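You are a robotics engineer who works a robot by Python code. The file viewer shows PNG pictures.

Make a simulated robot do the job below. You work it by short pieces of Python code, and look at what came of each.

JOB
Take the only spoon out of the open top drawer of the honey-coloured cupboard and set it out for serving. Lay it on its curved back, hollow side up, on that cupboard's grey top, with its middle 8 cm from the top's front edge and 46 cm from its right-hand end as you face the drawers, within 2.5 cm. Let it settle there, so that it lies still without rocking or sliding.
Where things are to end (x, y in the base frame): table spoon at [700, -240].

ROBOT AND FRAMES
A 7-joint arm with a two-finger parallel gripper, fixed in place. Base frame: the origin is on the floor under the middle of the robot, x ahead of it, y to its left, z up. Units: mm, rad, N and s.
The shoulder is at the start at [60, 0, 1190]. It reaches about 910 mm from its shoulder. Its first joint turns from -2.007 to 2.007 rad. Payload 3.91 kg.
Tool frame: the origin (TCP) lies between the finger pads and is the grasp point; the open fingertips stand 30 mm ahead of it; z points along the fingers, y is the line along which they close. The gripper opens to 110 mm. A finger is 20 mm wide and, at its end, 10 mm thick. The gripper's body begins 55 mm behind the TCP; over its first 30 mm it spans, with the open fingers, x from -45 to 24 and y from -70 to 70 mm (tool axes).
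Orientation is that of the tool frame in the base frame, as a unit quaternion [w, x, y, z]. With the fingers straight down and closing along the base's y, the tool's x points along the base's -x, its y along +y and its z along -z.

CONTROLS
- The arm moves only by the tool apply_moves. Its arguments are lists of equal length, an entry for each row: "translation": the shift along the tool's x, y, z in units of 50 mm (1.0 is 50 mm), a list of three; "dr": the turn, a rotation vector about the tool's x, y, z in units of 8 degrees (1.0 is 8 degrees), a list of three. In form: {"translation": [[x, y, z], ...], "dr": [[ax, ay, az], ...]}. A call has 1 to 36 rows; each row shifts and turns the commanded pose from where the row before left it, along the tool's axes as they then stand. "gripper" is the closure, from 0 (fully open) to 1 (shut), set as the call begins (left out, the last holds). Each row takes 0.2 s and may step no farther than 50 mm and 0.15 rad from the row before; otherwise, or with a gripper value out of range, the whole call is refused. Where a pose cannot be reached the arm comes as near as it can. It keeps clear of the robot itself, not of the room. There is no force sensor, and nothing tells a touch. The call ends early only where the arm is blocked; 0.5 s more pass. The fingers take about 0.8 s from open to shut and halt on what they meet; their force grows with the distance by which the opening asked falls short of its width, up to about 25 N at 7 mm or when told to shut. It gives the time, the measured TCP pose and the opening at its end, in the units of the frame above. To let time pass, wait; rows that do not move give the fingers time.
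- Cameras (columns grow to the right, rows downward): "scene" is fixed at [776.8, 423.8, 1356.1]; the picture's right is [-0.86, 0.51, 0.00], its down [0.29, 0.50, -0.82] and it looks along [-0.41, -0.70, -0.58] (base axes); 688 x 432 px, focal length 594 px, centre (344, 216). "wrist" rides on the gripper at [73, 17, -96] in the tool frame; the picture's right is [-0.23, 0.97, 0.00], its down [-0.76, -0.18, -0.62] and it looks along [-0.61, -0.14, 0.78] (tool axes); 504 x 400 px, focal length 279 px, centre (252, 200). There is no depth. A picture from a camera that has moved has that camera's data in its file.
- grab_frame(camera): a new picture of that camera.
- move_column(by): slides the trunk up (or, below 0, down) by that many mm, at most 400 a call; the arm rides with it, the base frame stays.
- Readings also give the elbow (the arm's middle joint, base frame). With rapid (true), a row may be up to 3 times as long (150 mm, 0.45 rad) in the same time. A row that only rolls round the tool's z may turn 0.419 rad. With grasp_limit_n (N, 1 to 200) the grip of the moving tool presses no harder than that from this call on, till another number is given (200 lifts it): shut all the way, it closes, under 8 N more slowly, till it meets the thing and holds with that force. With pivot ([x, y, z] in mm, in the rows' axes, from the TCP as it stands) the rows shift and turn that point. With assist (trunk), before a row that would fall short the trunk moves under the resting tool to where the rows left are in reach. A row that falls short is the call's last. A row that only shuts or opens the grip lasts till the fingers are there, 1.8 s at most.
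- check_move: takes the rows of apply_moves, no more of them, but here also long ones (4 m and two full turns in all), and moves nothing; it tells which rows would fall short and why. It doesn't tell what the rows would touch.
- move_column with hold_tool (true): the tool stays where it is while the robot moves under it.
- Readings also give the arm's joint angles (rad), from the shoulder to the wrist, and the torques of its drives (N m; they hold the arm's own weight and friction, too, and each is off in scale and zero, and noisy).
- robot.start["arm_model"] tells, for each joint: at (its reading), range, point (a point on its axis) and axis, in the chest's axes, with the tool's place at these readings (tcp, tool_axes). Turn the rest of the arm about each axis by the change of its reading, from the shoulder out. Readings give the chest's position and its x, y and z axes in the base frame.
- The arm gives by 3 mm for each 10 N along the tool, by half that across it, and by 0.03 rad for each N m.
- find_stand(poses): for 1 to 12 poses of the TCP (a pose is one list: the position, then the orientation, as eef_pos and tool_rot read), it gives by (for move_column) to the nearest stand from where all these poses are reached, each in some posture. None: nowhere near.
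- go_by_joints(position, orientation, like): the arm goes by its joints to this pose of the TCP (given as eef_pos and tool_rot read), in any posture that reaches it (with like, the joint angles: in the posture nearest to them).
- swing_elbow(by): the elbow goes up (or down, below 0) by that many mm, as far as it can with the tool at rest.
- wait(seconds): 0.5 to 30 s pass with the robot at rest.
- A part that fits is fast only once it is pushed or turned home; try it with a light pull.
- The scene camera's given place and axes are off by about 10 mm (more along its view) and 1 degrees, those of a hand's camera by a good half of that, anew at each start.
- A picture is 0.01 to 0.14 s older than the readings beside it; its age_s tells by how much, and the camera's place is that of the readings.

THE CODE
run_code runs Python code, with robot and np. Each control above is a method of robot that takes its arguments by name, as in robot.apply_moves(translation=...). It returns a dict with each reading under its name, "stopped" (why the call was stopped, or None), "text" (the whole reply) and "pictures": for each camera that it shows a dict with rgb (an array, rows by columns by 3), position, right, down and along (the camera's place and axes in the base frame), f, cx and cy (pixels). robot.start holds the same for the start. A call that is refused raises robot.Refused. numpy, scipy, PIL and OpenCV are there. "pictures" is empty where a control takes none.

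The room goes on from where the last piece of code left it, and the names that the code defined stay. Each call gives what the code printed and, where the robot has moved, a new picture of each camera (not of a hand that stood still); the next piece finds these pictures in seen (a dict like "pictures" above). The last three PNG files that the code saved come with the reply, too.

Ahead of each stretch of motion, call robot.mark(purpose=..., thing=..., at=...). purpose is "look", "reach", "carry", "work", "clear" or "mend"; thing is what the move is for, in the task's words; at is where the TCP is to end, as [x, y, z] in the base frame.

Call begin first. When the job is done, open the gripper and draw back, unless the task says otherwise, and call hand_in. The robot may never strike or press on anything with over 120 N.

Request:
begin()

```text
The code runs in /workdir/runs/start0.
time: 0.0
eef_pos: [220.0, -240.7, 1035.9]
tool_rot: [0.0, 0.0, 1.0, 0.0]
gripper_width: 109.8
joint angles: [1.363, 0.419, 0.443, 2.524, -0.651, 0.291, -0.325]
joint torques: [0.15, -10.85, 1.5, -2.46, 0.02, -0.06, 0.03]
elbow: [114.2, -183.3, 1532.1]
trunk travel left (down, up): [-775.0, 215.0]
chest position: [0.4, -0.4, 1189.6]
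chest axes: [[1.0, -0.0004, -0.0001], [0.0004, 1.0, 0.0], [0.0001, 0.0, 1.0]]
at 0 s; pictures: scene, wrist
```

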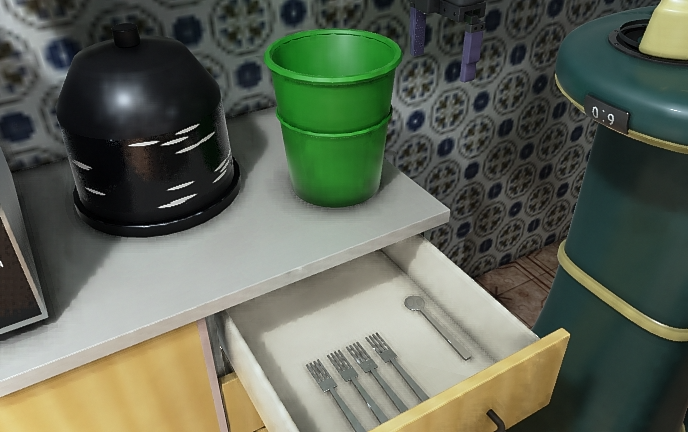

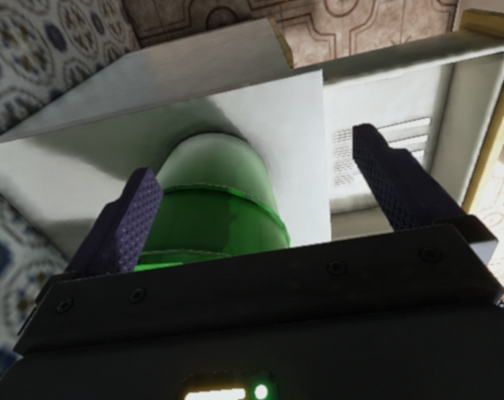

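```python
from PIL import Image
import json
s=robot.start
print(s.keys())
for k,v in s.items():
    if k!='pictures': print(k,v)
for c,p in s['pictures'].items():
    print(c,{k:v for k,v in p.items() if k!='rgb'})
sc=s['pictures']['scene']; wr=s['pictures']['wrist']
Image.fromarray(sc['rgb']).resize((688*2,432*2),Image.LANCZOS).save('scene2.png')
Image.fromarray(sc['rgb'][250:432,290:560]).resize((270*5,182*5),Image.LANCZOS).save('scene_d.png')
Image.fromarray(wr['rgb']).resize((504*3,400*3),Image.LANCZOS).save('wr.png')
```

```text
dict_keys(['stopped', 'text', 'time', 'eef_pos', 'tool_rot', 'gripper_width', 'joint angles', 'joint torques', 'elbow', 'trunk travel left (down, up)', 'chest position', 'chest axes', 'pictures', 'arm_model'])
stopped None
text time: 0.0
eef_pos: [220.0, -240.7, 1035.9]
tool_rot: [0.0, 0.0, 1.0, 0.0]
gripper_width: 109.8
joint angles: [1.363, 0.419, 0.443, 2.524, -0.651, 0.291, -0.325]
joint torques: [0.15, -10.85, 1.5, -2.46, 0.02, -0.06, 0.03]
elbow: [114.2, -183.3, 1532.1]
trunk travel left (down, up): [-775.0, 215.0]
chest position: [0.4, -0.4, 1189.6]
chest axes: [[1.0, -0.0004, -0.0001], [0.0004, 1.0, 0.0], [0.0001, 0.0, 1.0]]
time 0.0
eef_pos [220.0, -240.7, 1035.9]
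tool_rot [0.0, 0.0, 1.0, 0.0]
gripper_width 109.8
joint angles [1.363, 0.419, 0.443, 2.524, -0.651, 0.291, -0.325]
joint torques [0.15, -10.85, 1.5, -2.46, 0.02, -0.06, 0.03]
elbow [114.2, -183.3, 1532.1]
trunk travel left (down, up) [-775.0, 215.0]
chest position [0.4, -0.4, 1189.6]
chest axes [[1.0, -0.0004, -0.0001], [0.0004, 1.0, 0.0], [0.0001, 0.0, 1.0]]
arm_model {'at': [1.36397, 0.41975, 0.44262, 2.5234, -0.65101, 0.29234, -0.32481], 'range': [[-1.95477, 1.95477], [-0.31416, 2.70526], [-2.56563, 2.56563], [0.03491, 2.56563], [-2.86234, 2.86234], [-2.00713, 2.00713], [-3.00197, 3.00197]], 'point': [[59.9, 0.0, -99.8], [59.9, 0.0, 0.2], [69.6, -46.4, 106.7], [114.4, -181.9, 341.2], [161.5, -221.7, 254.4], [219.3, -241.3, 51.5], [219.3, -241.3, -18.5]], 'axis': [[0.0001, 0.0, -1.0], [0.9787, 0.2054, 0.0001], [0.0836, -0.3988, 0.9132], [0.804, 0.5684, 0.1746], [0.2731, -0.0921, -0.9576], [0.3195, 0.9476, 0.0], [0.0, -0.0001, -1.0]], 'slides': [False, False, False, False, False, False, False], 'tcp': [219.3, -241.3, -153.5], 'tool_axes': [[-1.0, 0.0004, 0.0], [0.0004, 1.0, -0.0001], [0.0, -0.0001, -1.0]]}
scene {'position': array([ 776.8,  423.8, 1356.1]), 'right': array([-0.8615,  0.5078,  0.    ]), 'down': array([ 0.2926,  0.4964, -0.8173]), 'along': array([-0.415 , -0.7041, -0.5762]), 'f': 593.5, 'cx': 344.0, 'cy': 216.0, 'age_s': 0.074}
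wrist {'position': array([ 147.4, -226.2, 1131.6]), 'right': array([2.287e-01, 9.735e-01, 3.000e-04]), 'down': array([ 0.7608, -0.1789,  0.6239]), 'along': array([ 0.6073, -0.1425, -0.7816]), 'f': 278.8, 'cx': 252.0, 'cy': 200.0, 'age_s': 0.039}
at 0 s; pictures: scene2.png, scene_d.png, wr.png
```

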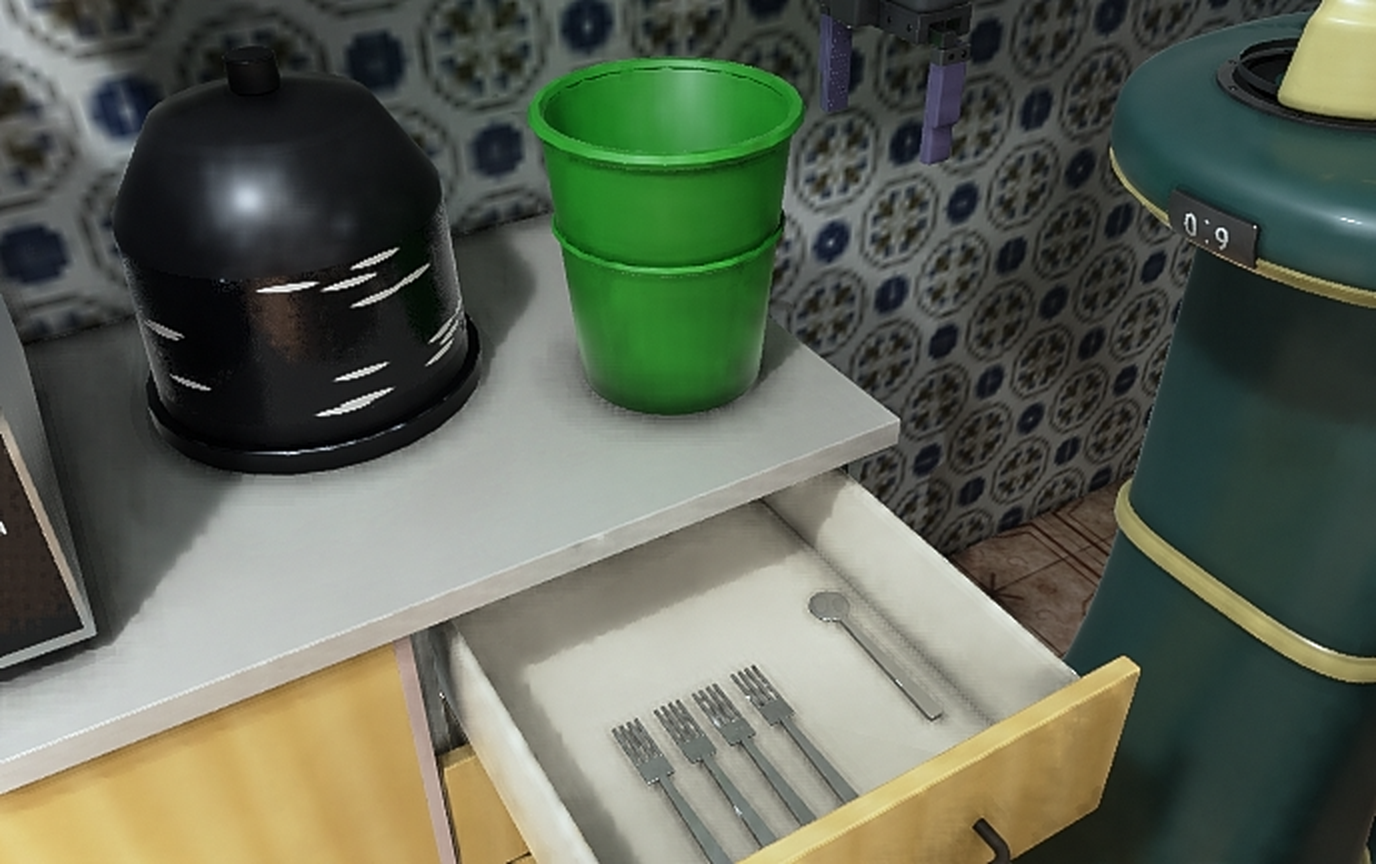

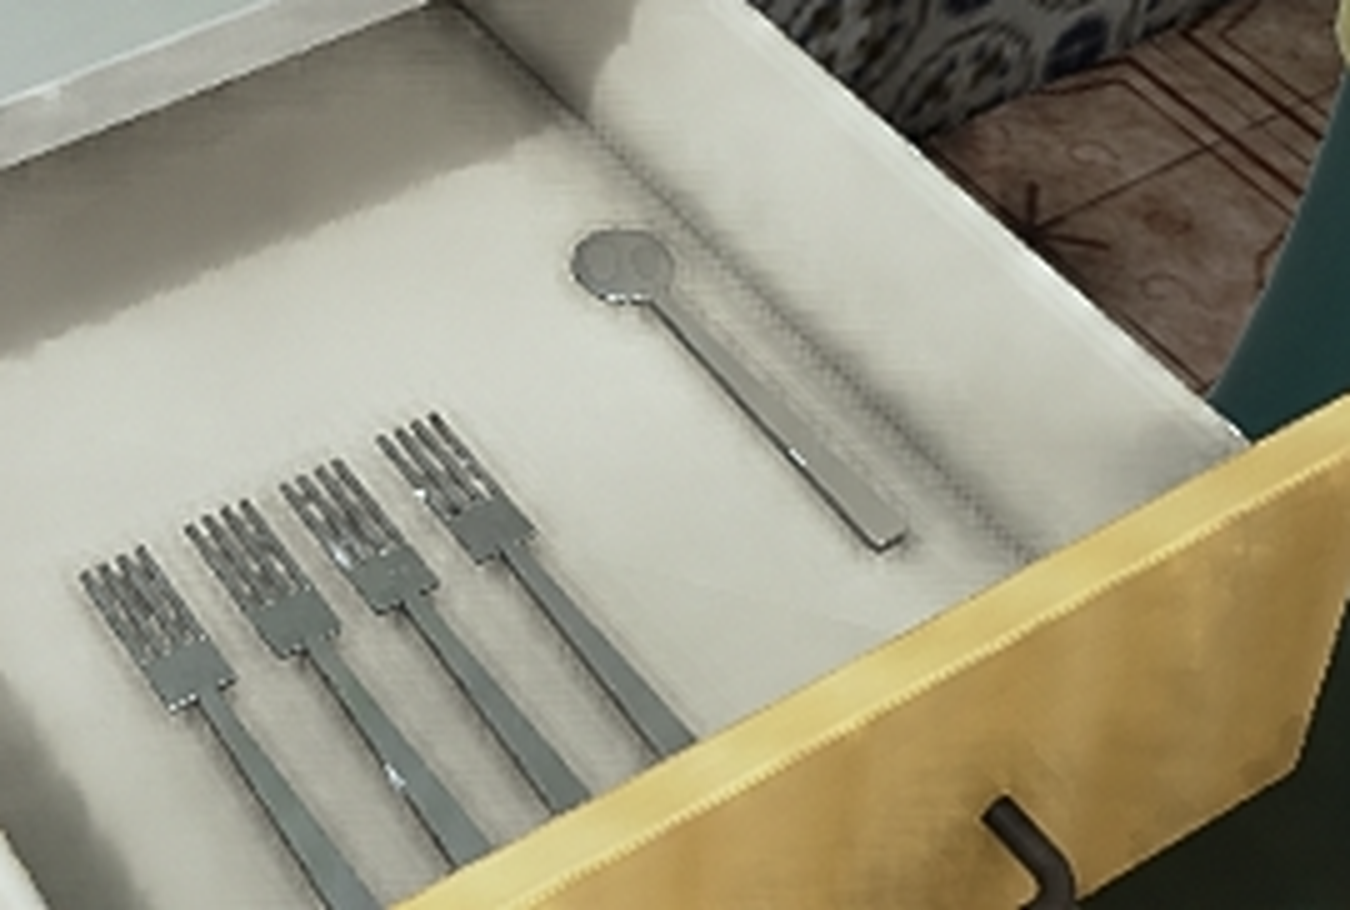

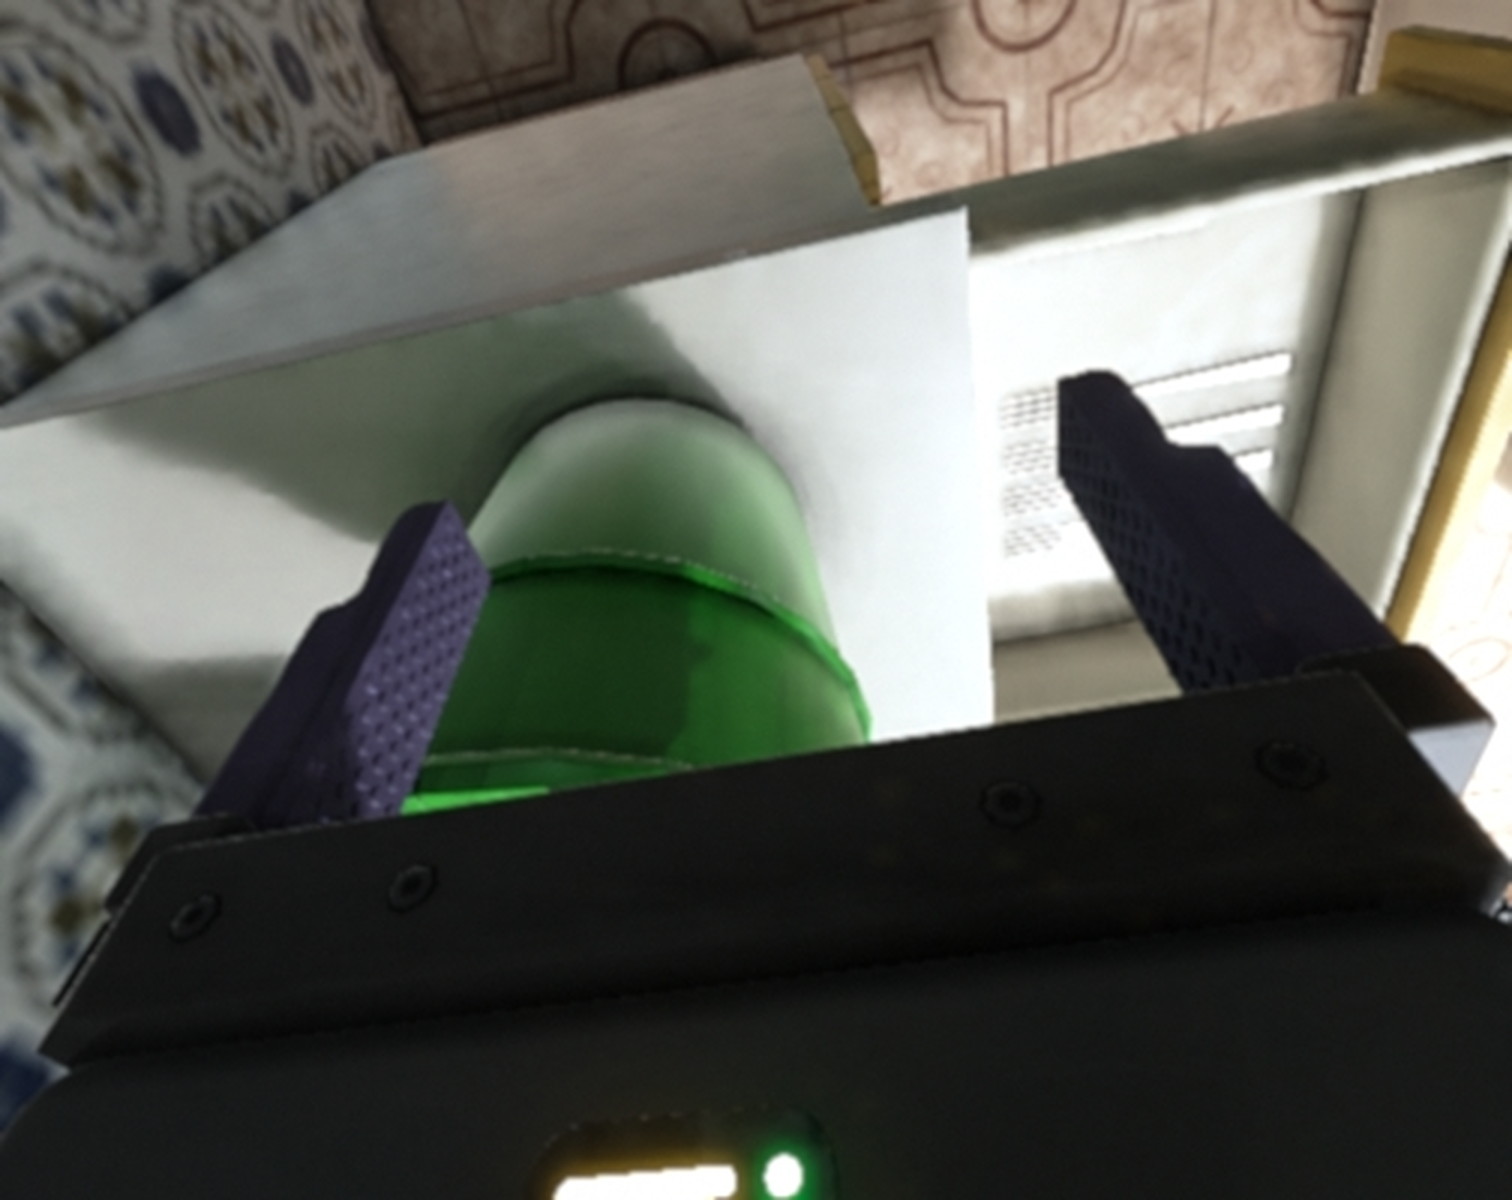

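```python
from scipy.spatial.transform import Rotation as Rot
def ray(p,u,v):
    d=np.array(p['along'])+np.array(p['right'])*(u-p['cx'])/p['f']+np.array(p['down'])*(v-p['cy'])/p['f']
    return np.array(p['position'],float),d/np.linalg.norm(d)
def atz(p,u,v,z):
    o,d=ray(p,u,v); return o+d*(z-o[2])/d[2]
def atax(p,u,v,ax,val):
    o,d=ray(p,u,v); return o+d*(val-o[ax])/d[ax]
def proj(p,X):
    q=np.array(X,float)-p['position']; z=q@p['along']
    return np.array([p['cx']+p['f']*(q@p['right'])/z,p['cy']+p['f']*(q@p['down'])/z])
def tri(*rs):
    A=np.zeros((3,3));b=np.zeros(3)
    for o,d in rs:
        M=np.eye(3)-np.outer(d,d);A+=M;b+=M@o
    X=np.linalg.solve(A,b)
    return X.round(1),[round(float(np.linalg.norm(np.cross(X-o,d))),1) for o,d in rs]
print('corner',tri(ray(sc,450,210.5),ray(wr,322,69.3)))
print('drawer front top inner right',tri(ray(sc,562,327.5),ray(wr,463,11.5)))
print('fork1 tine',tri(ray(sc,377,333),ray(wr,334,133)))
for z in (780,800,820,840,860):
    print(z,atz(sc,450,210.5,z).round(),atz(sc,0,381,z).round(),atz(wr,322,69.3,z).round(),atz(wr,331,240,z).round(),atz(wr,0,143,z).round())
for z in (660,680,700,720,740):
    print(z,'bowl',atz(sc,414.5,303,z).round(),'end',atz(sc,468.5,358.5,z).round(),'fork',atz(sc,377,333,z).round(),atz(wr,334,133,z).round())
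print('fingertips',proj(sc,[220,-240.7-60,1006]),proj(sc,[220,-240.7+60,1006]))
print(proj(wr,[220,-240.7-55,1006]),proj(wr,[220,-240.7+55,1006]))
Image.fromarray(wr['rgb'][0:220,300:504]).resize((204*6,220*6),Image.BICUBIC).save('a.png')
Image.fromarray(sc['rgb'][280:380,385:490]).resize((105*10,100*10),Image.BICUBIC).save('b.png')
```

```text
corner (array([ 235.2, -168.3,  814.6]), [4.4, 4.4])
drawer front top inner right (array([218.5,  40.5, 724.2]), [29.8, 29.8])
fork1 tine (array([ 394.8, -128.1,  656.8]), [4.2, 4.2])
780 [ 198. -202.  780.] [ 896. -193.  780.] [ 248. -165.  780.] [ 544. -171.  780.] [ 242. -607.  780.]
800 [ 218. -181.  800.] [ 891. -172.  800.] [ 243. -169.  800.] [ 522. -175.  800.] [ 237. -586.  800.]
820 [ 238. -159.  820.] [ 887. -150.  820.] [ 237. -172.  820.] [ 499. -178.  820.] [ 231. -564.  820.]
840 [ 258. -137.  840.] [ 883. -129.  840.] [ 231. -176.  840.] [ 477. -181.  840.] [ 226. -542.  840.]
860 [ 278. -115.  860.] [ 879. -107.  860.] [ 225. -179.  860.] [ 454. -184.  860.] [ 221. -521.  860.]
660 bowl [ 302. -147.  660.] end [303.  -7. 660.] fork [ 394. -122.  660.] [ 396. -132.  660.]
680 bowl [ 316. -131.  680.] end [317.   5. 680.] fork [ 405. -106.  680.] [ 386. -136.  680.]
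700 bowl [ 330. -114.  700.] end [330.  17. 700.] fork [416. -91. 700.] [ 375. -140.  700.]
720 bowl [343. -98. 720.] end [344.  30. 720.] fork [427. -75. 720.] [ 365. -144.  720.]
740 bowl [357. -82. 740.] end [358.  42. 740.] fork [438. -59. 740.] [ 354. -148.  740.]
fingertips [414.35874881  67.18771613] [463.41384017  93.72477999]
[158.3861448  180.40553997] [366.37487126 137.95740152]
at 0 s; pictures: a.png, b.png
```

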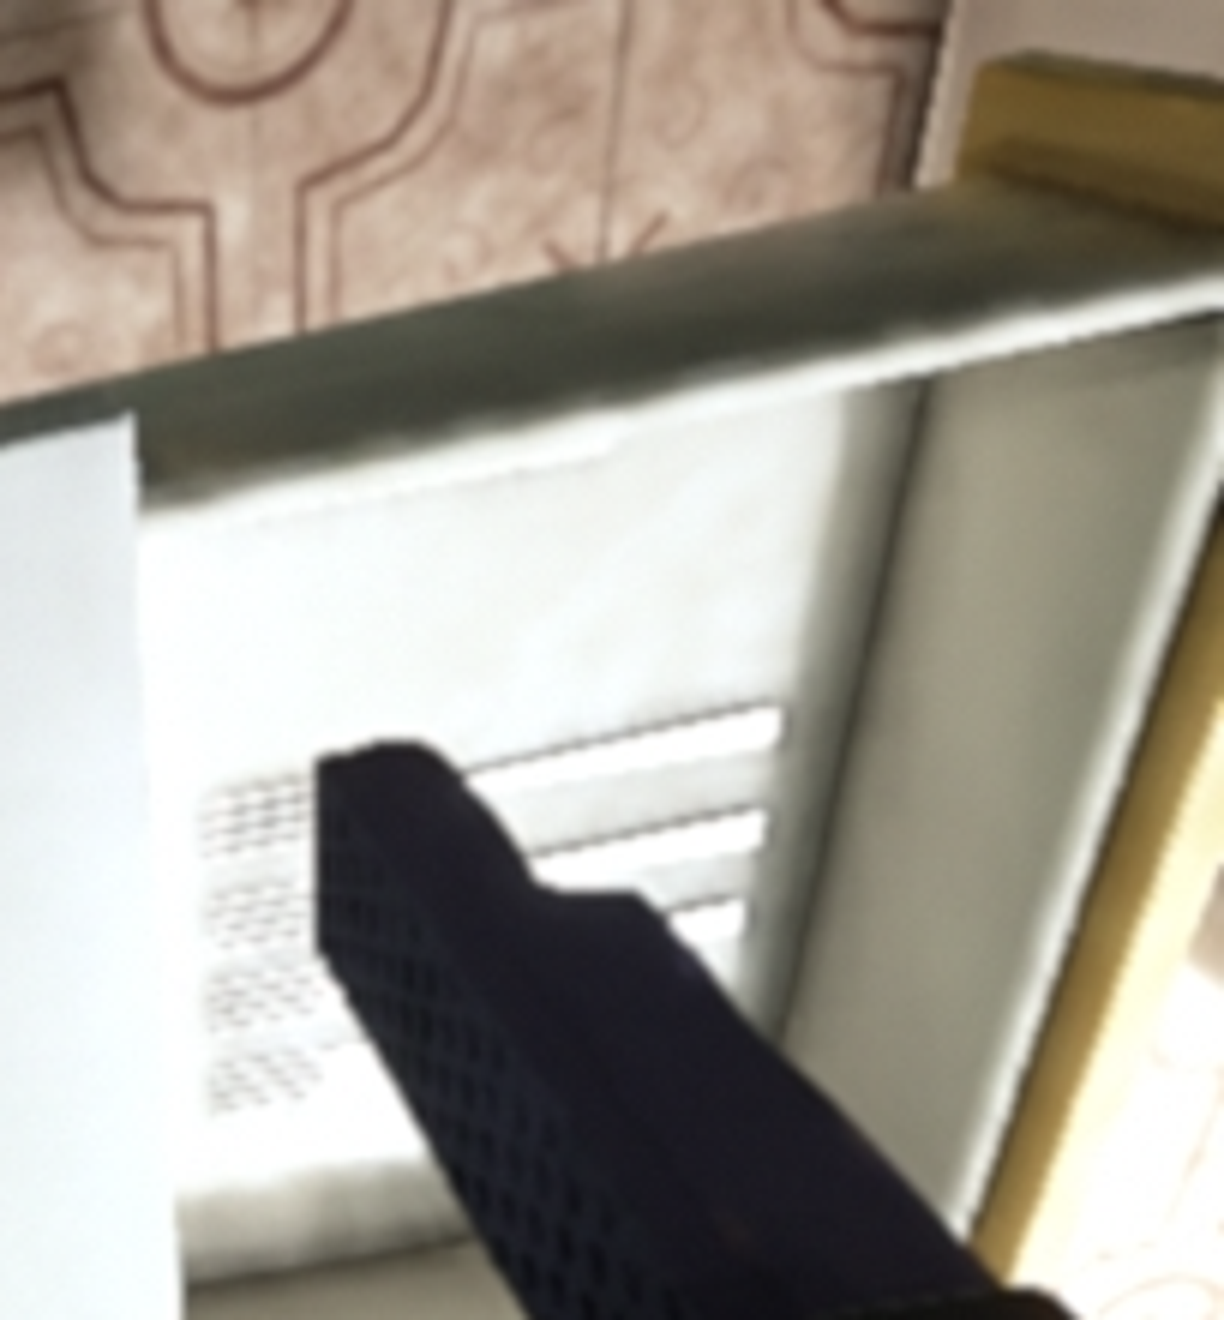

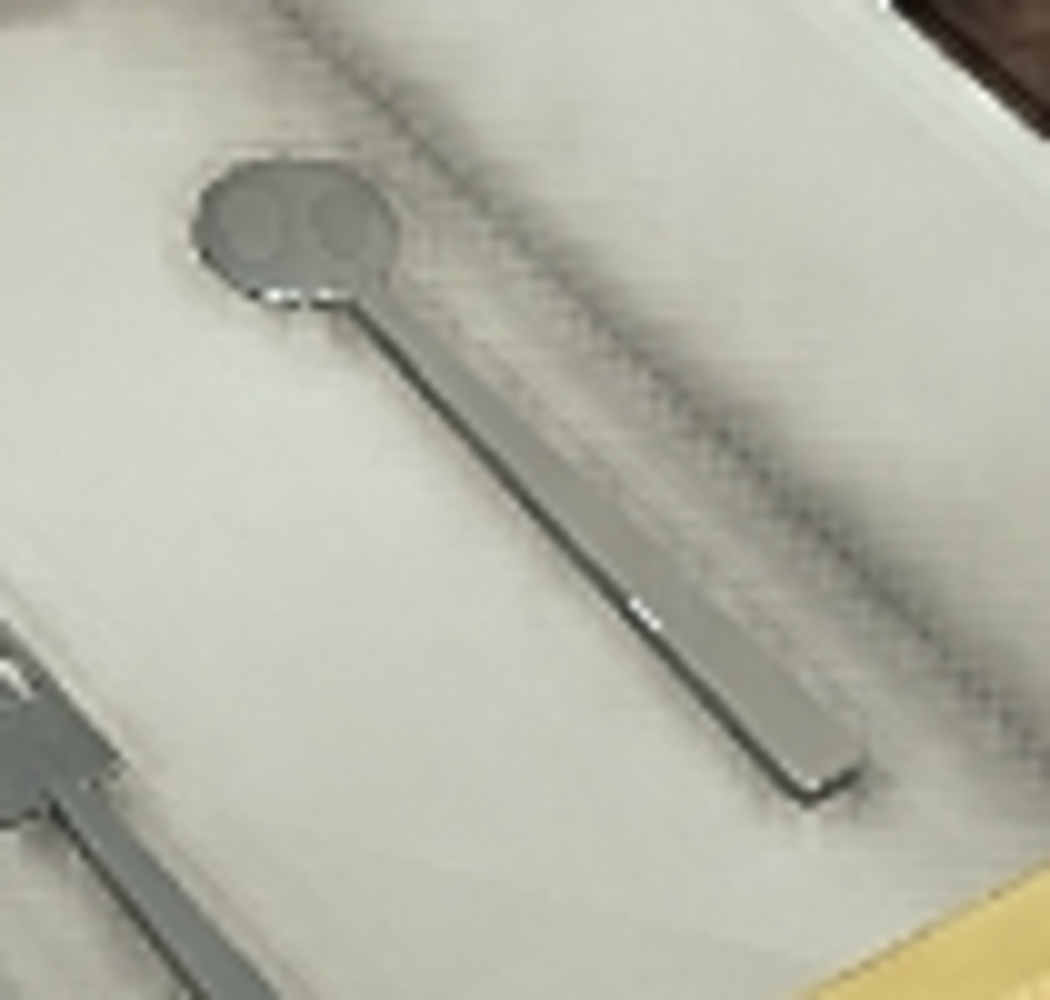

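```python
from PIL import ImageDraw
def crop(p,x0,y0,x1,y1,k,name,gamma=1.0,pts=None,step=10):
    a=p['rgb'][y0:y1,x0:x1].astype(float)/255
    a=(np.clip(a,0,1)**gamma*255).astype(np.uint8)
    im=Image.fromarray(a).resize(((x1-x0)*k,(y1-y0)*k),Image.BICUBIC)
    d=ImageDraw.Draw(im)
    for x in range((x0//step+1)*step,x1,step):
        d.line([((x-x0)*k,0),((x-x0)*k,8)],fill=(255,0,0)); d.text(((x-x0)*k+2,8),str(x),fill=(255,0,0))
    for y in range((y0//step+1)*step,y1,step):
        d.line([(0,(y-y0)*k),(8,(y-y0)*k)],fill=(255,0,0)); d.text((10,(y-y0)*k-5),str(y),fill=(255,0,0))
    if pts is not None:
        for u,v in pts:
            X,Y=(u-x0)*k,(v-y0)*k
            d.line([(X-5,Y),(X+5,Y)],fill=(255,0,255));d.line([(X,Y-5),(X,Y+5)],fill=(255,0,255))
    im.save(name)
crop(sc,360,150,580,420,5,'a.png')
crop(sc,390,0,510,100,10,'b.png',0.7)
crop(sc,170,290,400,432,6,'c.png')
```

```text
at 0 s; pictures: a.png, b.png, c.png
```

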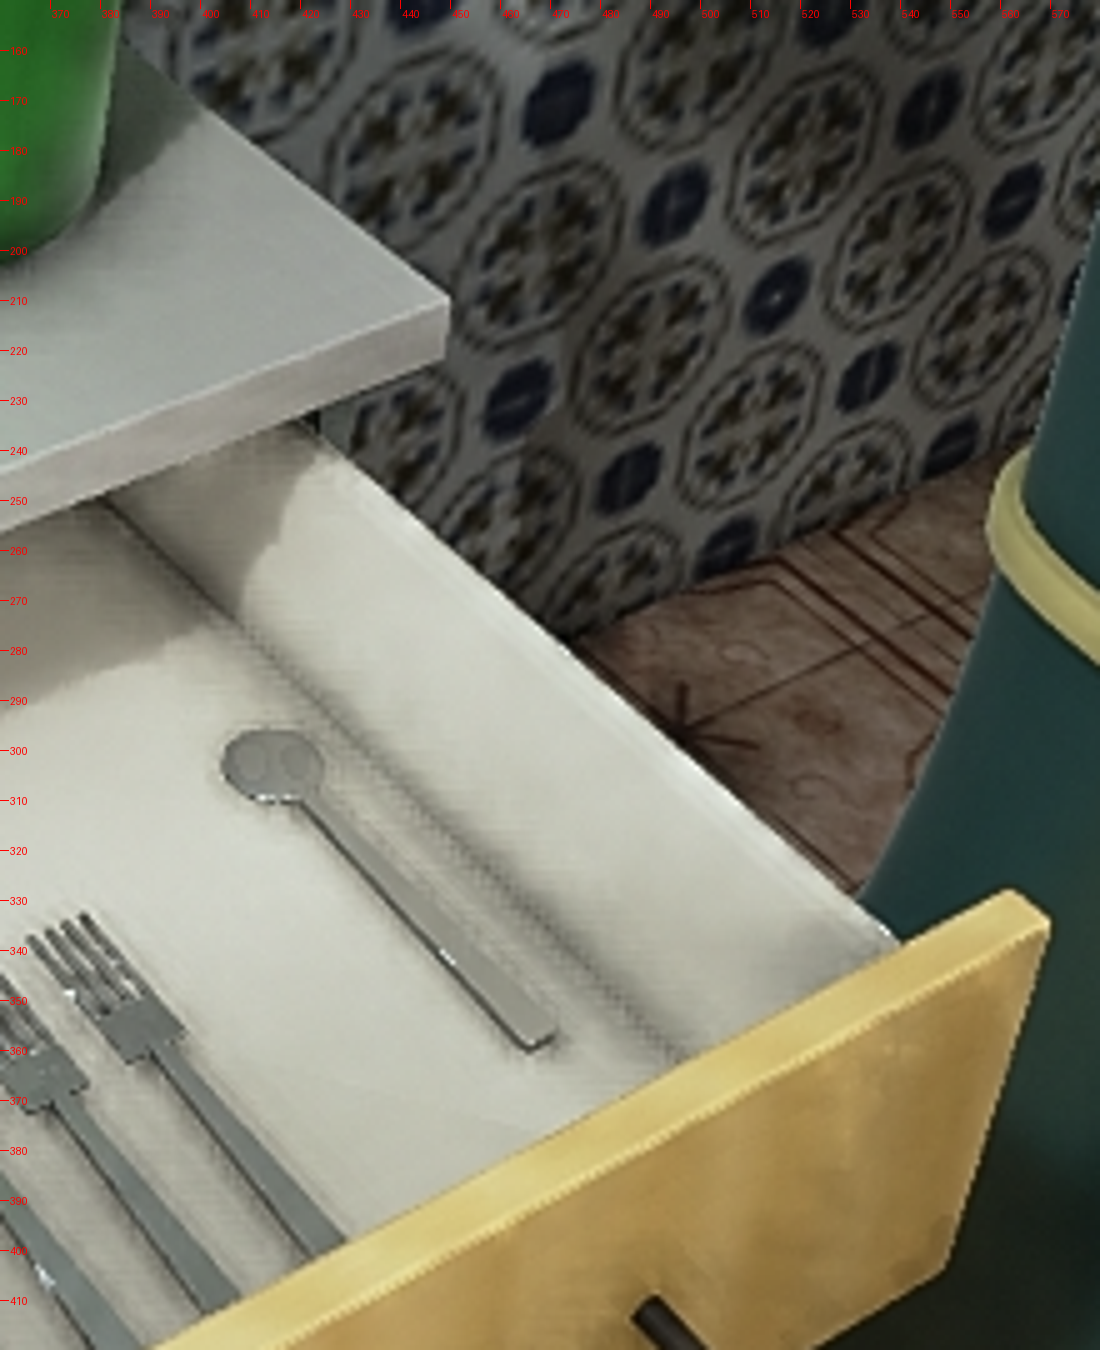

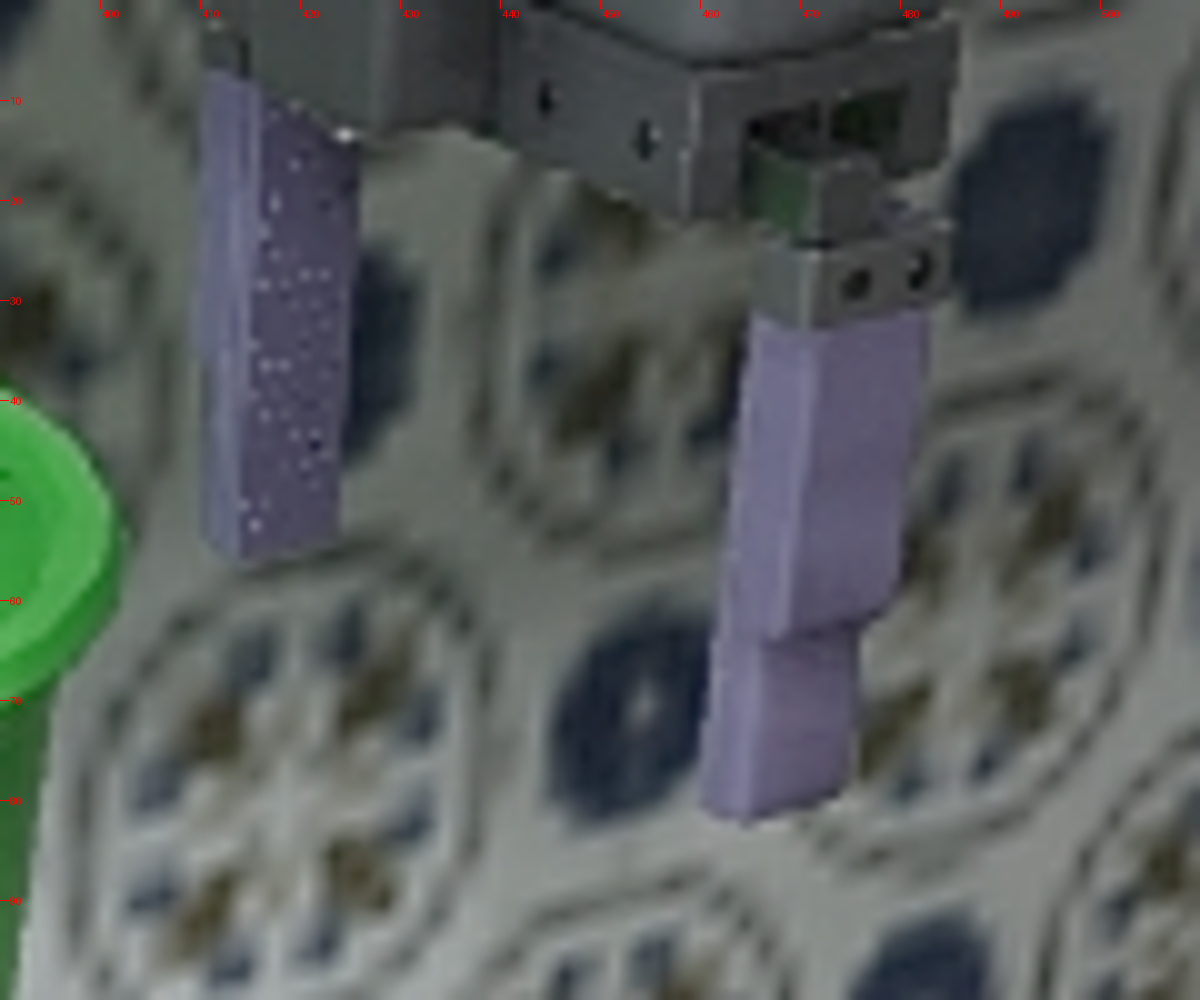

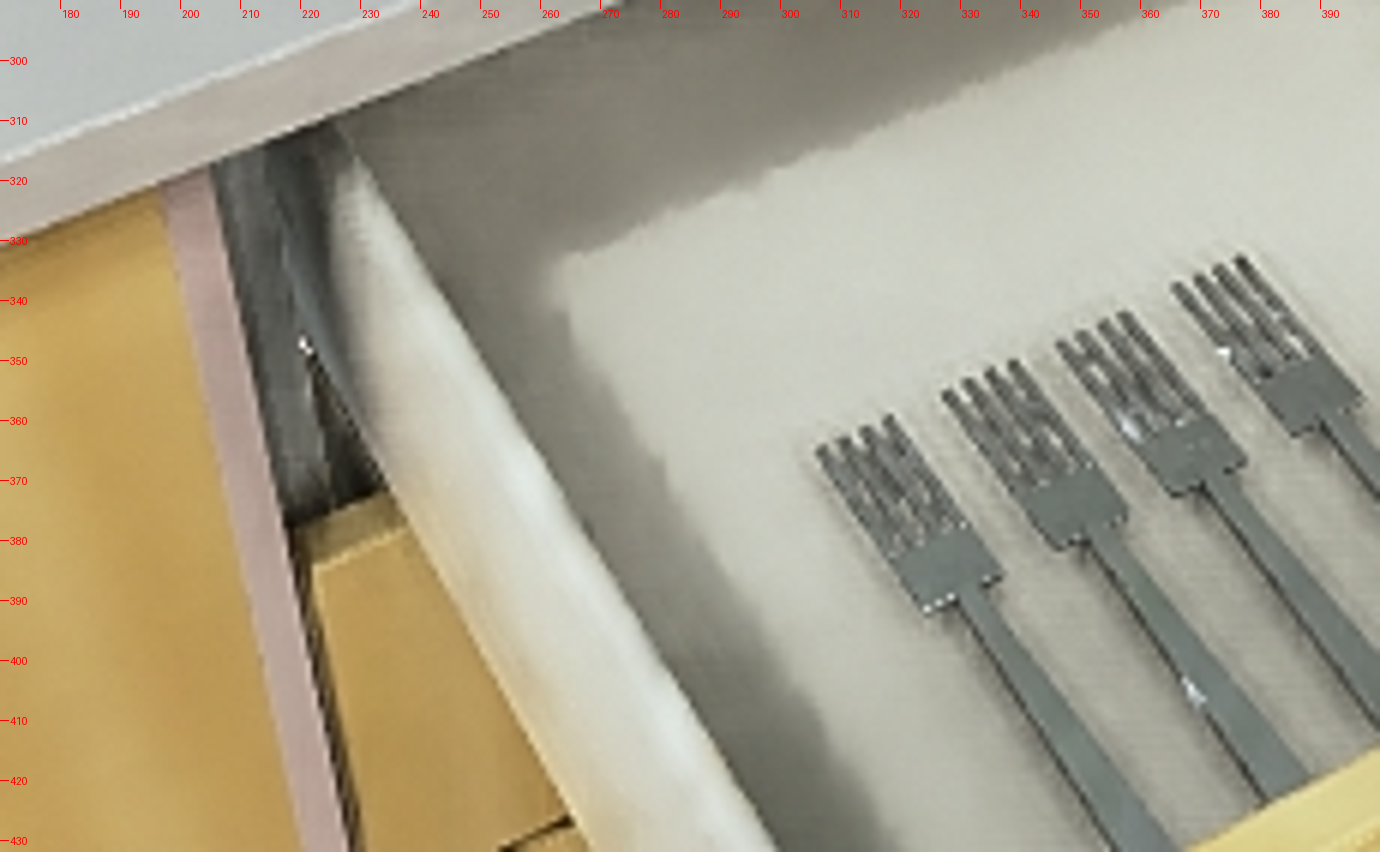

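```python
crop(wr,130,110,400,250,5,'a.png',0.6)
crop(wr,290,0,504,260,5,'b.png',2.0)
crop(sc,0,140,260,400,5,'c.png')
```

```text
at 0 s; pictures: a.png, b.png, c.png
```

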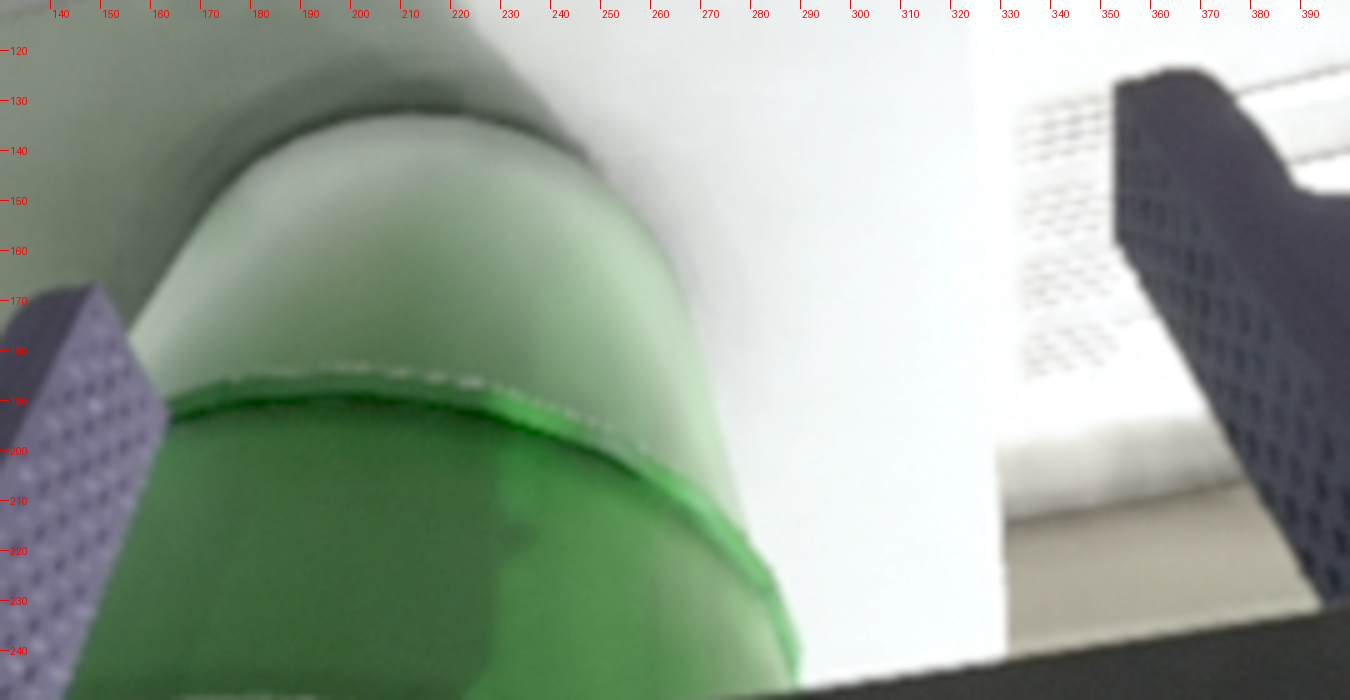

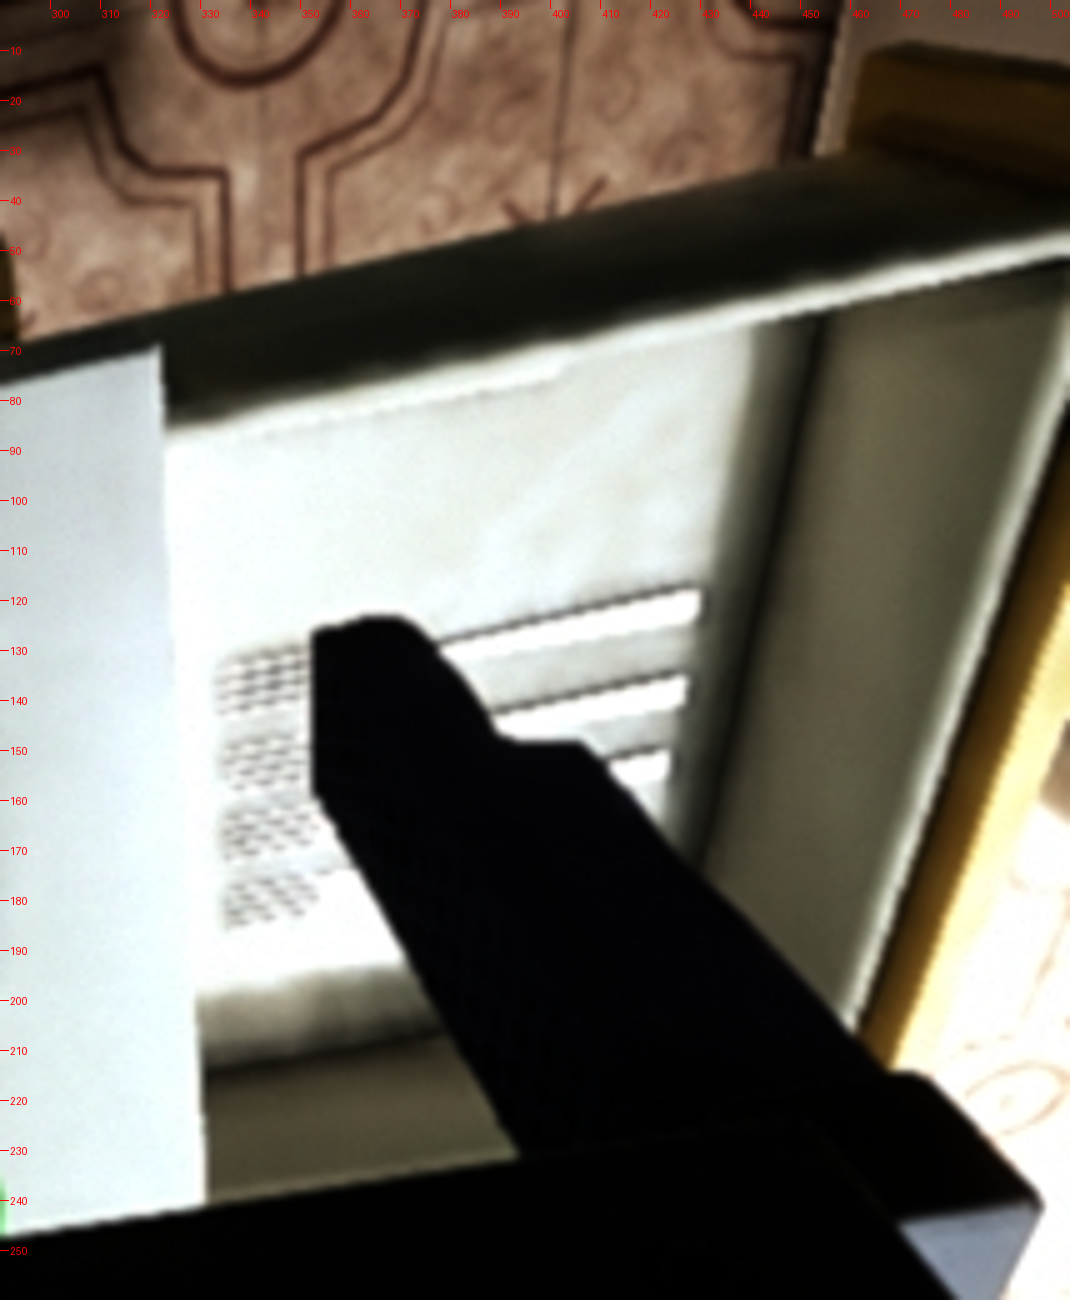

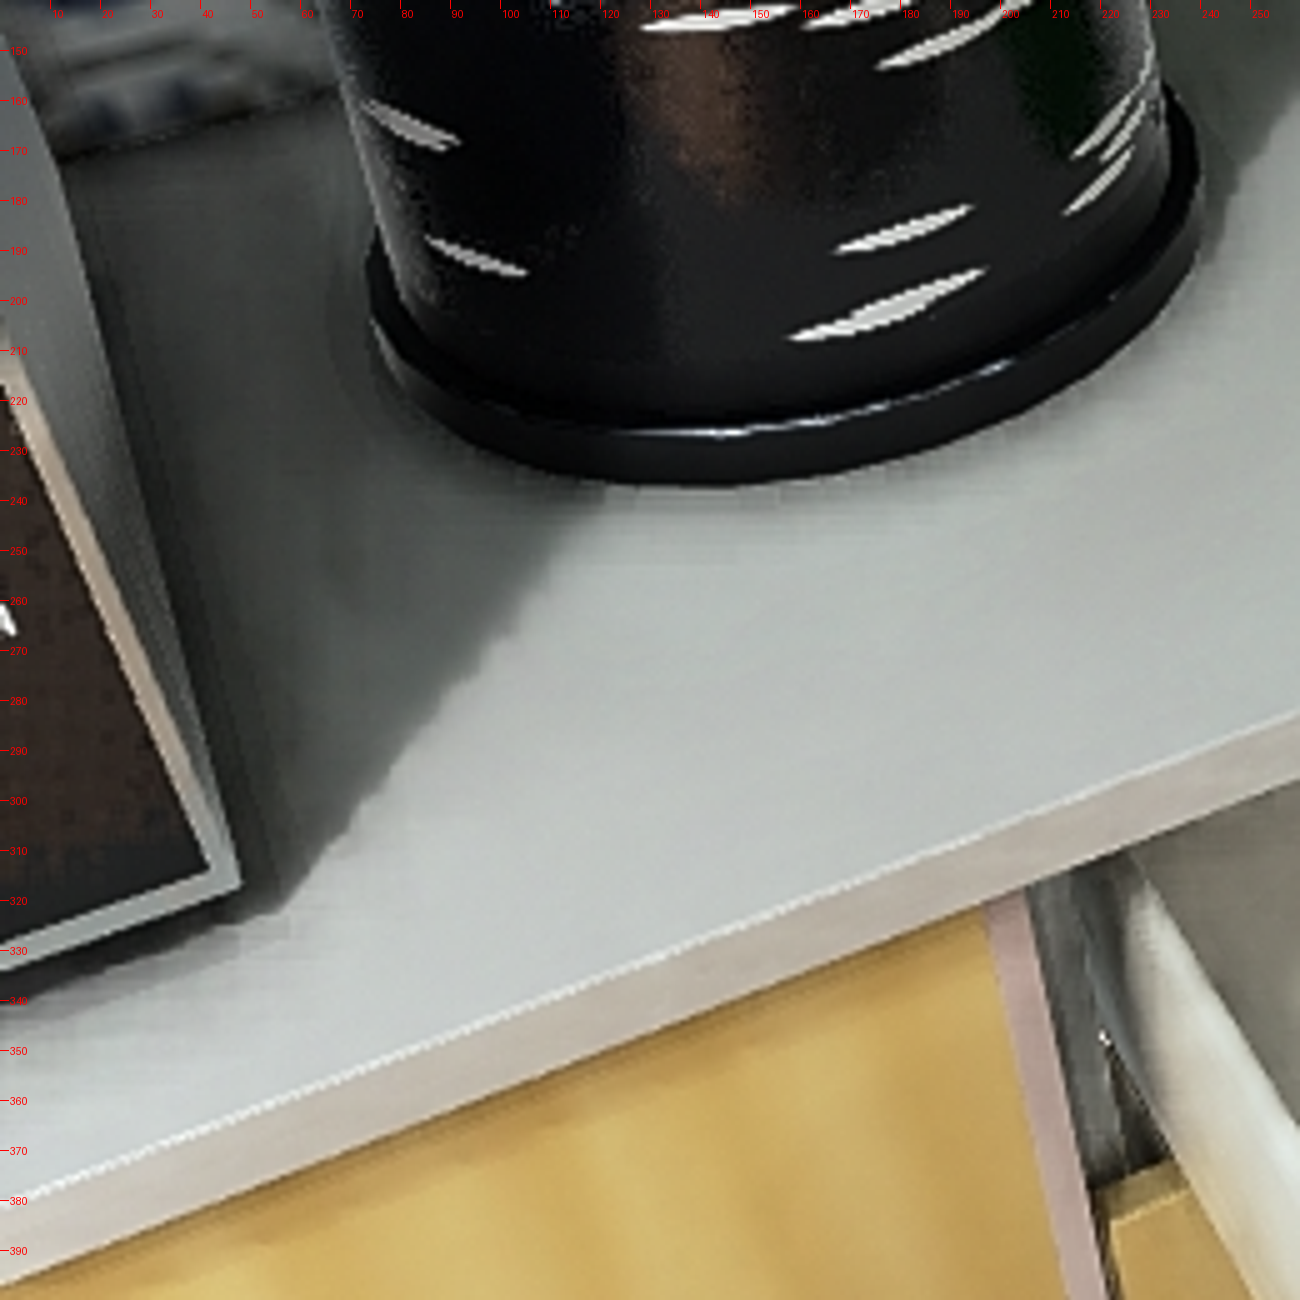

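```python
from scipy.optimize import least_squares
def Rq(q): return Rot.from_quat([q[1],q[2],q[3],q[0]]).as_matrix()
def corr(p,c):
    # c: rot (cam axes, rad), shift (cam axes, mm)
    B=np.array([p['right'],p['down'],p['along']],float).T
    U,_,Vt=np.linalg.svd(B);B=U@Vt
    B2=B@Rot.from_rotvec(c[:3]).as_matrix()
    q=dict(p);q['right'],q['down'],q['along']=B2.T;q['position']=np.array(p['position'])+B@c[3:6]
    return q
def lres(p,uv,X,ax):
    e=np.zeros(3);e[ax]=1
    o,d=ray(p,*uv); n=np.cross(np.array(X,float)-o,e);n/=np.linalg.norm(n)
    return (d@n)*p['f']
names=dict(xr=240,yf=-160,zt=815,xwi=280,tw=10,zw=750,zf=660,yfi=80,fx=395,fy=-128,fz=668,xl=560)
def toolpt(r,v): return np.array(r['eef_pos'])+Rq(r['tool_rot'])@np.array(v,float)
def base_res(S,W,g):
    r=[]
    r+=list(proj(S,[g['xr'],g['yf'],g['zt']])-[449.8,209.6])
    r+=list(proj(W,[g['xr'],g['yf'],g['zt']])-[322.3,68.7])
    for uv in [(360,244.5),(260,282.3),(170,316.5),(0,381)]: r.append(lres(S,uv,[0,g['yf'],g['zt']],0))
    r.append(lres(S,(385,158),[g['xr'],0,g['zt']],1))
    r.append(lres(W,(331.3,240),[0,g['yf'],g['zt']],0))
    r.append(lres(W,(0,143),[g['xr'],0,g['zt']],1))
    for uv in [(424,236.5),(474,280),(540,338.5)]: r.append(lres(S,uv,[g['xwi']-g['tw'],0,g['zw']],1))
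    for uv in [(381,250),(420,288),(497,362)]: r.append(lres(S,uv,[g['xwi'],0,g['zf']],1)*.7)
    for uv in [(324,87),(504,51.3)]: r.append(lres(W,uv,[g['xwi'],0,g['zw']],1))
    for uv in [(330,84),(504,46)]: r.append(lres(W,uv,[g['xwi']-g['tw'],0,g['zw']],1))
    for uv in [(455,63),(431,172)]: r.append(lres(W,uv,[0,g['yfi'],g['zf']],0))
    for uv in [(503,58),(459,204)]: r.append(lres(W,uv,[0,g['yfi'],g['zw']],0)*.5)
    for uv in [(331,215),(378,207)]: r.append(lres(W,uv,[g['xl'],0,g['zf']],1))
    for uv in [(229,315),(299,431)]: r.append(lres(S,uv,[g['xl'],0,g['zw']],1))
    F=[g['fx'],g['fy'],g['fz']]
    r+=list(proj(S,F)-[376.8,333]); r+=list((proj(W,F)-[333.5,132])*.7)
    r.append((g['fz']-g['zf']-8)/4)
    # fingers
    for v,uv in [([-10,-55,30],(414,56)),([10,-55,30],(424,53)),([-10,65,30],(465,82.3)),([10,65,30],(475.5,79))]:
        r+=list((proj(S,toolpt(s,v))-uv)*.7)
    for v,uv in [([10,-55,30],(149,166.5)),([-10,-55,30],(164,192)),([10,55,30],(352.7,126.5)),([-10,55,30],(353,158))]:
        r+=list((proj(W,toolpt(s,v))-uv)*.5)
    r+=[(g['xr']-240)/4,(g['yf']+160)/4]
    return r
def res(x):
    S=corr(sc,x[:6]);W=corr(wr,x[6:12]);g=dict(zip(names,x[12:]))
    r=base_res(S,W,g)
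    r+=list(x[:3]/0.012)+list(x[3:6]/[7,7,12])+list(x[6:9]/0.008)+list(x[9:12]/4)
    return np.array(r)
x0=np.r_[np.zeros(12),list(names.values())]
o=least_squares(res,x0,x_scale=np.r_[[.01]*3,[5]*3,[.01]*3,[5]*3,[5]*len(names)])
sd=np.sqrt(np.diag(np.linalg.inv(o.jac.T@o.jac)))
print(o.x[:12].round(3));print({k:(round(v,1),round(e,1)) for k,v,e in zip(names,o.x[12:],sd[12:])});print(o.fun.round(1))
S=corr(sc,o.x[:6]);W=corr(wr,o.x[6:12]);g=dict(zip(names,o.x[12:]))
print('spoon',[atz(S,*uv,g['zf']+6).round() for uv in [(409,297),(414.5,303),(421,309),(468.5,358)]])
print('dome',[atz(S,*uv,g['zt']).round() for uv in [(76,208),(100,231),(140,237),(190,228),(230,204),(240,185)]])
print('micro',atz(S,55,322,g['zt']).round(),atz(S,48,318,g['zt']+10).round())
print('pot',[atz(S,*uv,g['zt']).round() for uv in [(295,192),(335,207),(378,190)]])
```

```text
[-1.400e-02 -4.000e-03  7.000e-03 -2.085e+00  4.850e+00  7.642e+00
 -2.000e-03  9.000e-03 -1.100e-02  2.303e+00 -3.130e-01 -8.103e+00]
{'xr': (np.float64(240.2), np.float64(1.3)), 'yf': (np.float64(-162.2), np.float64(1.6)), 'zt': (np.float64(796.7), np.float64(2.7)), 'xwi': (np.float64(280.1), np.float64(2.1)), 'tw': (np.float64(4.0), np.float64(1.6)), 'zw': (np.float64(745.6), np.float64(3.4)), 'zf': (np.float64(639.0), np.float64(5.2)), 'yfi': (np.float64(78.7), np.float64(4.4)), 'fx': (np.float64(403.4), np.float64(3.0)), 'fy': (np.float64(-119.7), np.float64(2.9)), 'fz': (np.float64(642.8), np.float64(5.1)), 'xl': (np.float64(618.0), np.float64(4.5))}
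[ 0.5  0.1 -0.2  0.3 -0.4 -0.1 -0.   0.2 -0.5  0.6  0.4 -0.2 -0.3  0.2
  0.2  0.1 -0.6 -1.1  1.5  0.   0.2 -0.5 -0.2  1.   0.3  0.3 -0.2  0.
 -0.   0.2 -0.3  0.3  0.5 -1.1  0.2 -0.3  0.4  0.1 -0.4 -0.  -0.1  0.2
 -0.1 -0.5 -0.2  0.8  0.3 -0.8  0.   0.5  0.  -0.6 -1.2 -0.3  0.6 -0.3
  0.7  0.6 -0.3  1.2 -1.4  0.6 -0.1 -2. ]
spoon [array([ 314., -158.,  645.]), array([ 314., -141.,  645.]), array([ 313., -124.,  645.]), array([314.,  -4., 645.])]
dome [array([ 755., -479.,  797.]), array([ 735., -396.,  797.]), array([ 686., -349.,  797.]), array([ 614., -331.,  797.]), array([ 536., -360.,  797.]), array([ 501., -405.,  797.])]
micro [ 827. -228.  797.] [ 832. -229.  807.]
pot [array([ 430., -337.,  797.]), array([ 394., -264.,  797.]), array([ 308., -270.,  797.])]
at 0 s; pictures: none, as the robot has not moved
```

```python
R0=Rq(s['tool_rot']);P0=np.array(s['eef_pos'])
def totool(p,r):
    R=Rq(r['tool_rot']);P=np.array(r['eef_pos']);q=dict(p)
    q['position']=R.T@(p['position']-P)
    for k in('right','down','along'):q[k]=R.T@p[k]
    return q
Wt=totool(W,s);St=totool(S,s)
print(Wt['position'])
for nm,uv in [('hl',(52,284)),('hr',(452,225)),('hl2',(14,351)),('hr2',(504,292))]:
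    print(nm,[atax(Wt,*uv,0,x).round(1) for x in (24,20,16)],atax(Wt,*uv,2,-55).round(1))
for nm,uv in [('car',(474,215)),('car',(498,241)),('car',(470,244)),('step',(406,149)),('step',(390,148)),('tip',(370,123)),('tip',(363,123.5)),('tip',(375,127))]:
    print(nm,[atax(Wt,*uv,0,x).round(1) for x in (10,12)])
for nm,uv in [('h',(459,22)),('h',(459,8)),('h',(486,17)),('h',(486,2))]:
    print(nm,[atax(St,*uv,1,y).round(1) for y in (50,55,60)])
for nm,uv in [('c',(471,33)),('c',(485,29.5)),('c',(471,25)),('c',(485,22))]:
    print(nm,[atax(St,*uv,1,y).round(1) for y in (70,)])
crop(wr,330,100,504,330,6,'a.png',0.45)
crop(wr,0,150,200,400,5,'b.png',0.45)
```

```text
[  77.23279619   17.95194131 -101.83775433]
hl [array([ 24. , -50.6, -55.9]), array([ 20. , -55.8, -52.5]), array([ 16. , -60.9, -49. ])] [ 22.9 -52.  -55. ]
hr [array([ 24. ,  53.2, -55.6]), array([ 20. ,  55.9, -52.1]), array([ 16. ,  58.5, -48.6])] [ 23.3  53.7 -55. ]
hl2 [array([ 24. , -49. , -73.9]), array([ 20. , -54.1, -71.7]), array([ 16. , -59.1, -69.6])] [-11.9 -94.2 -55. ]
hr2 [array([ 24. ,  52.9, -72.9]), array([ 20. ,  55.6, -70.8]), array([ 16. ,  58.2, -68.6])] [ -9.1  74.6 -55. ]
car [array([ 10. ,  69.9, -40.9]), array([ 12. ,  68.3, -42.7])]
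car [array([ 10. ,  69.8, -51.1]), array([ 12. ,  68.3, -52.7])]
car [array([ 10. ,  63.1, -50.9]), array([ 12. ,  61.8, -52.4])]
step [array([10. , 67.7,  0.1]), array([12. , 66.2, -3. ])]
step [array([10. , 62.5,  3. ]), array([12. , 61.2, -0.1])]
tip [array([10. , 62.6, 28.6]), array([12. , 61.3, 24.7])]
tip [array([10. , 59.5, 29.5]), array([12. , 58.3, 25.6])]
tip [array([10. , 63.3, 23.6]), array([12. , 61.9, 19.8])]
h [array([-18.6,  50. , -52.6]), array([-23. ,  55. , -54.7]), array([-27.4,  60. , -56.8])]
h [array([-21.2,  50. , -71.5]), array([-25.6,  55. , -73.5]), array([-30. ,  60. , -75.5])]
h [array([ 29.2,  50. , -51.3]), array([ 24.4,  55. , -53.4]), array([ 19.6,  60. , -55.5])]
h [array([ 25.6,  50. , -72.1]), array([ 20.8,  55. , -74.1]), array([ 16.,  60., -76.])]
c [array([-13.2,  70. , -42.4])]
c [array([ 11.2,  70. , -42.8])]
c [array([-14.9,  70. , -53.4])]
c [array([  9.4,  70. , -53.2])]
at 0 s; pictures: a.png, b.png
```

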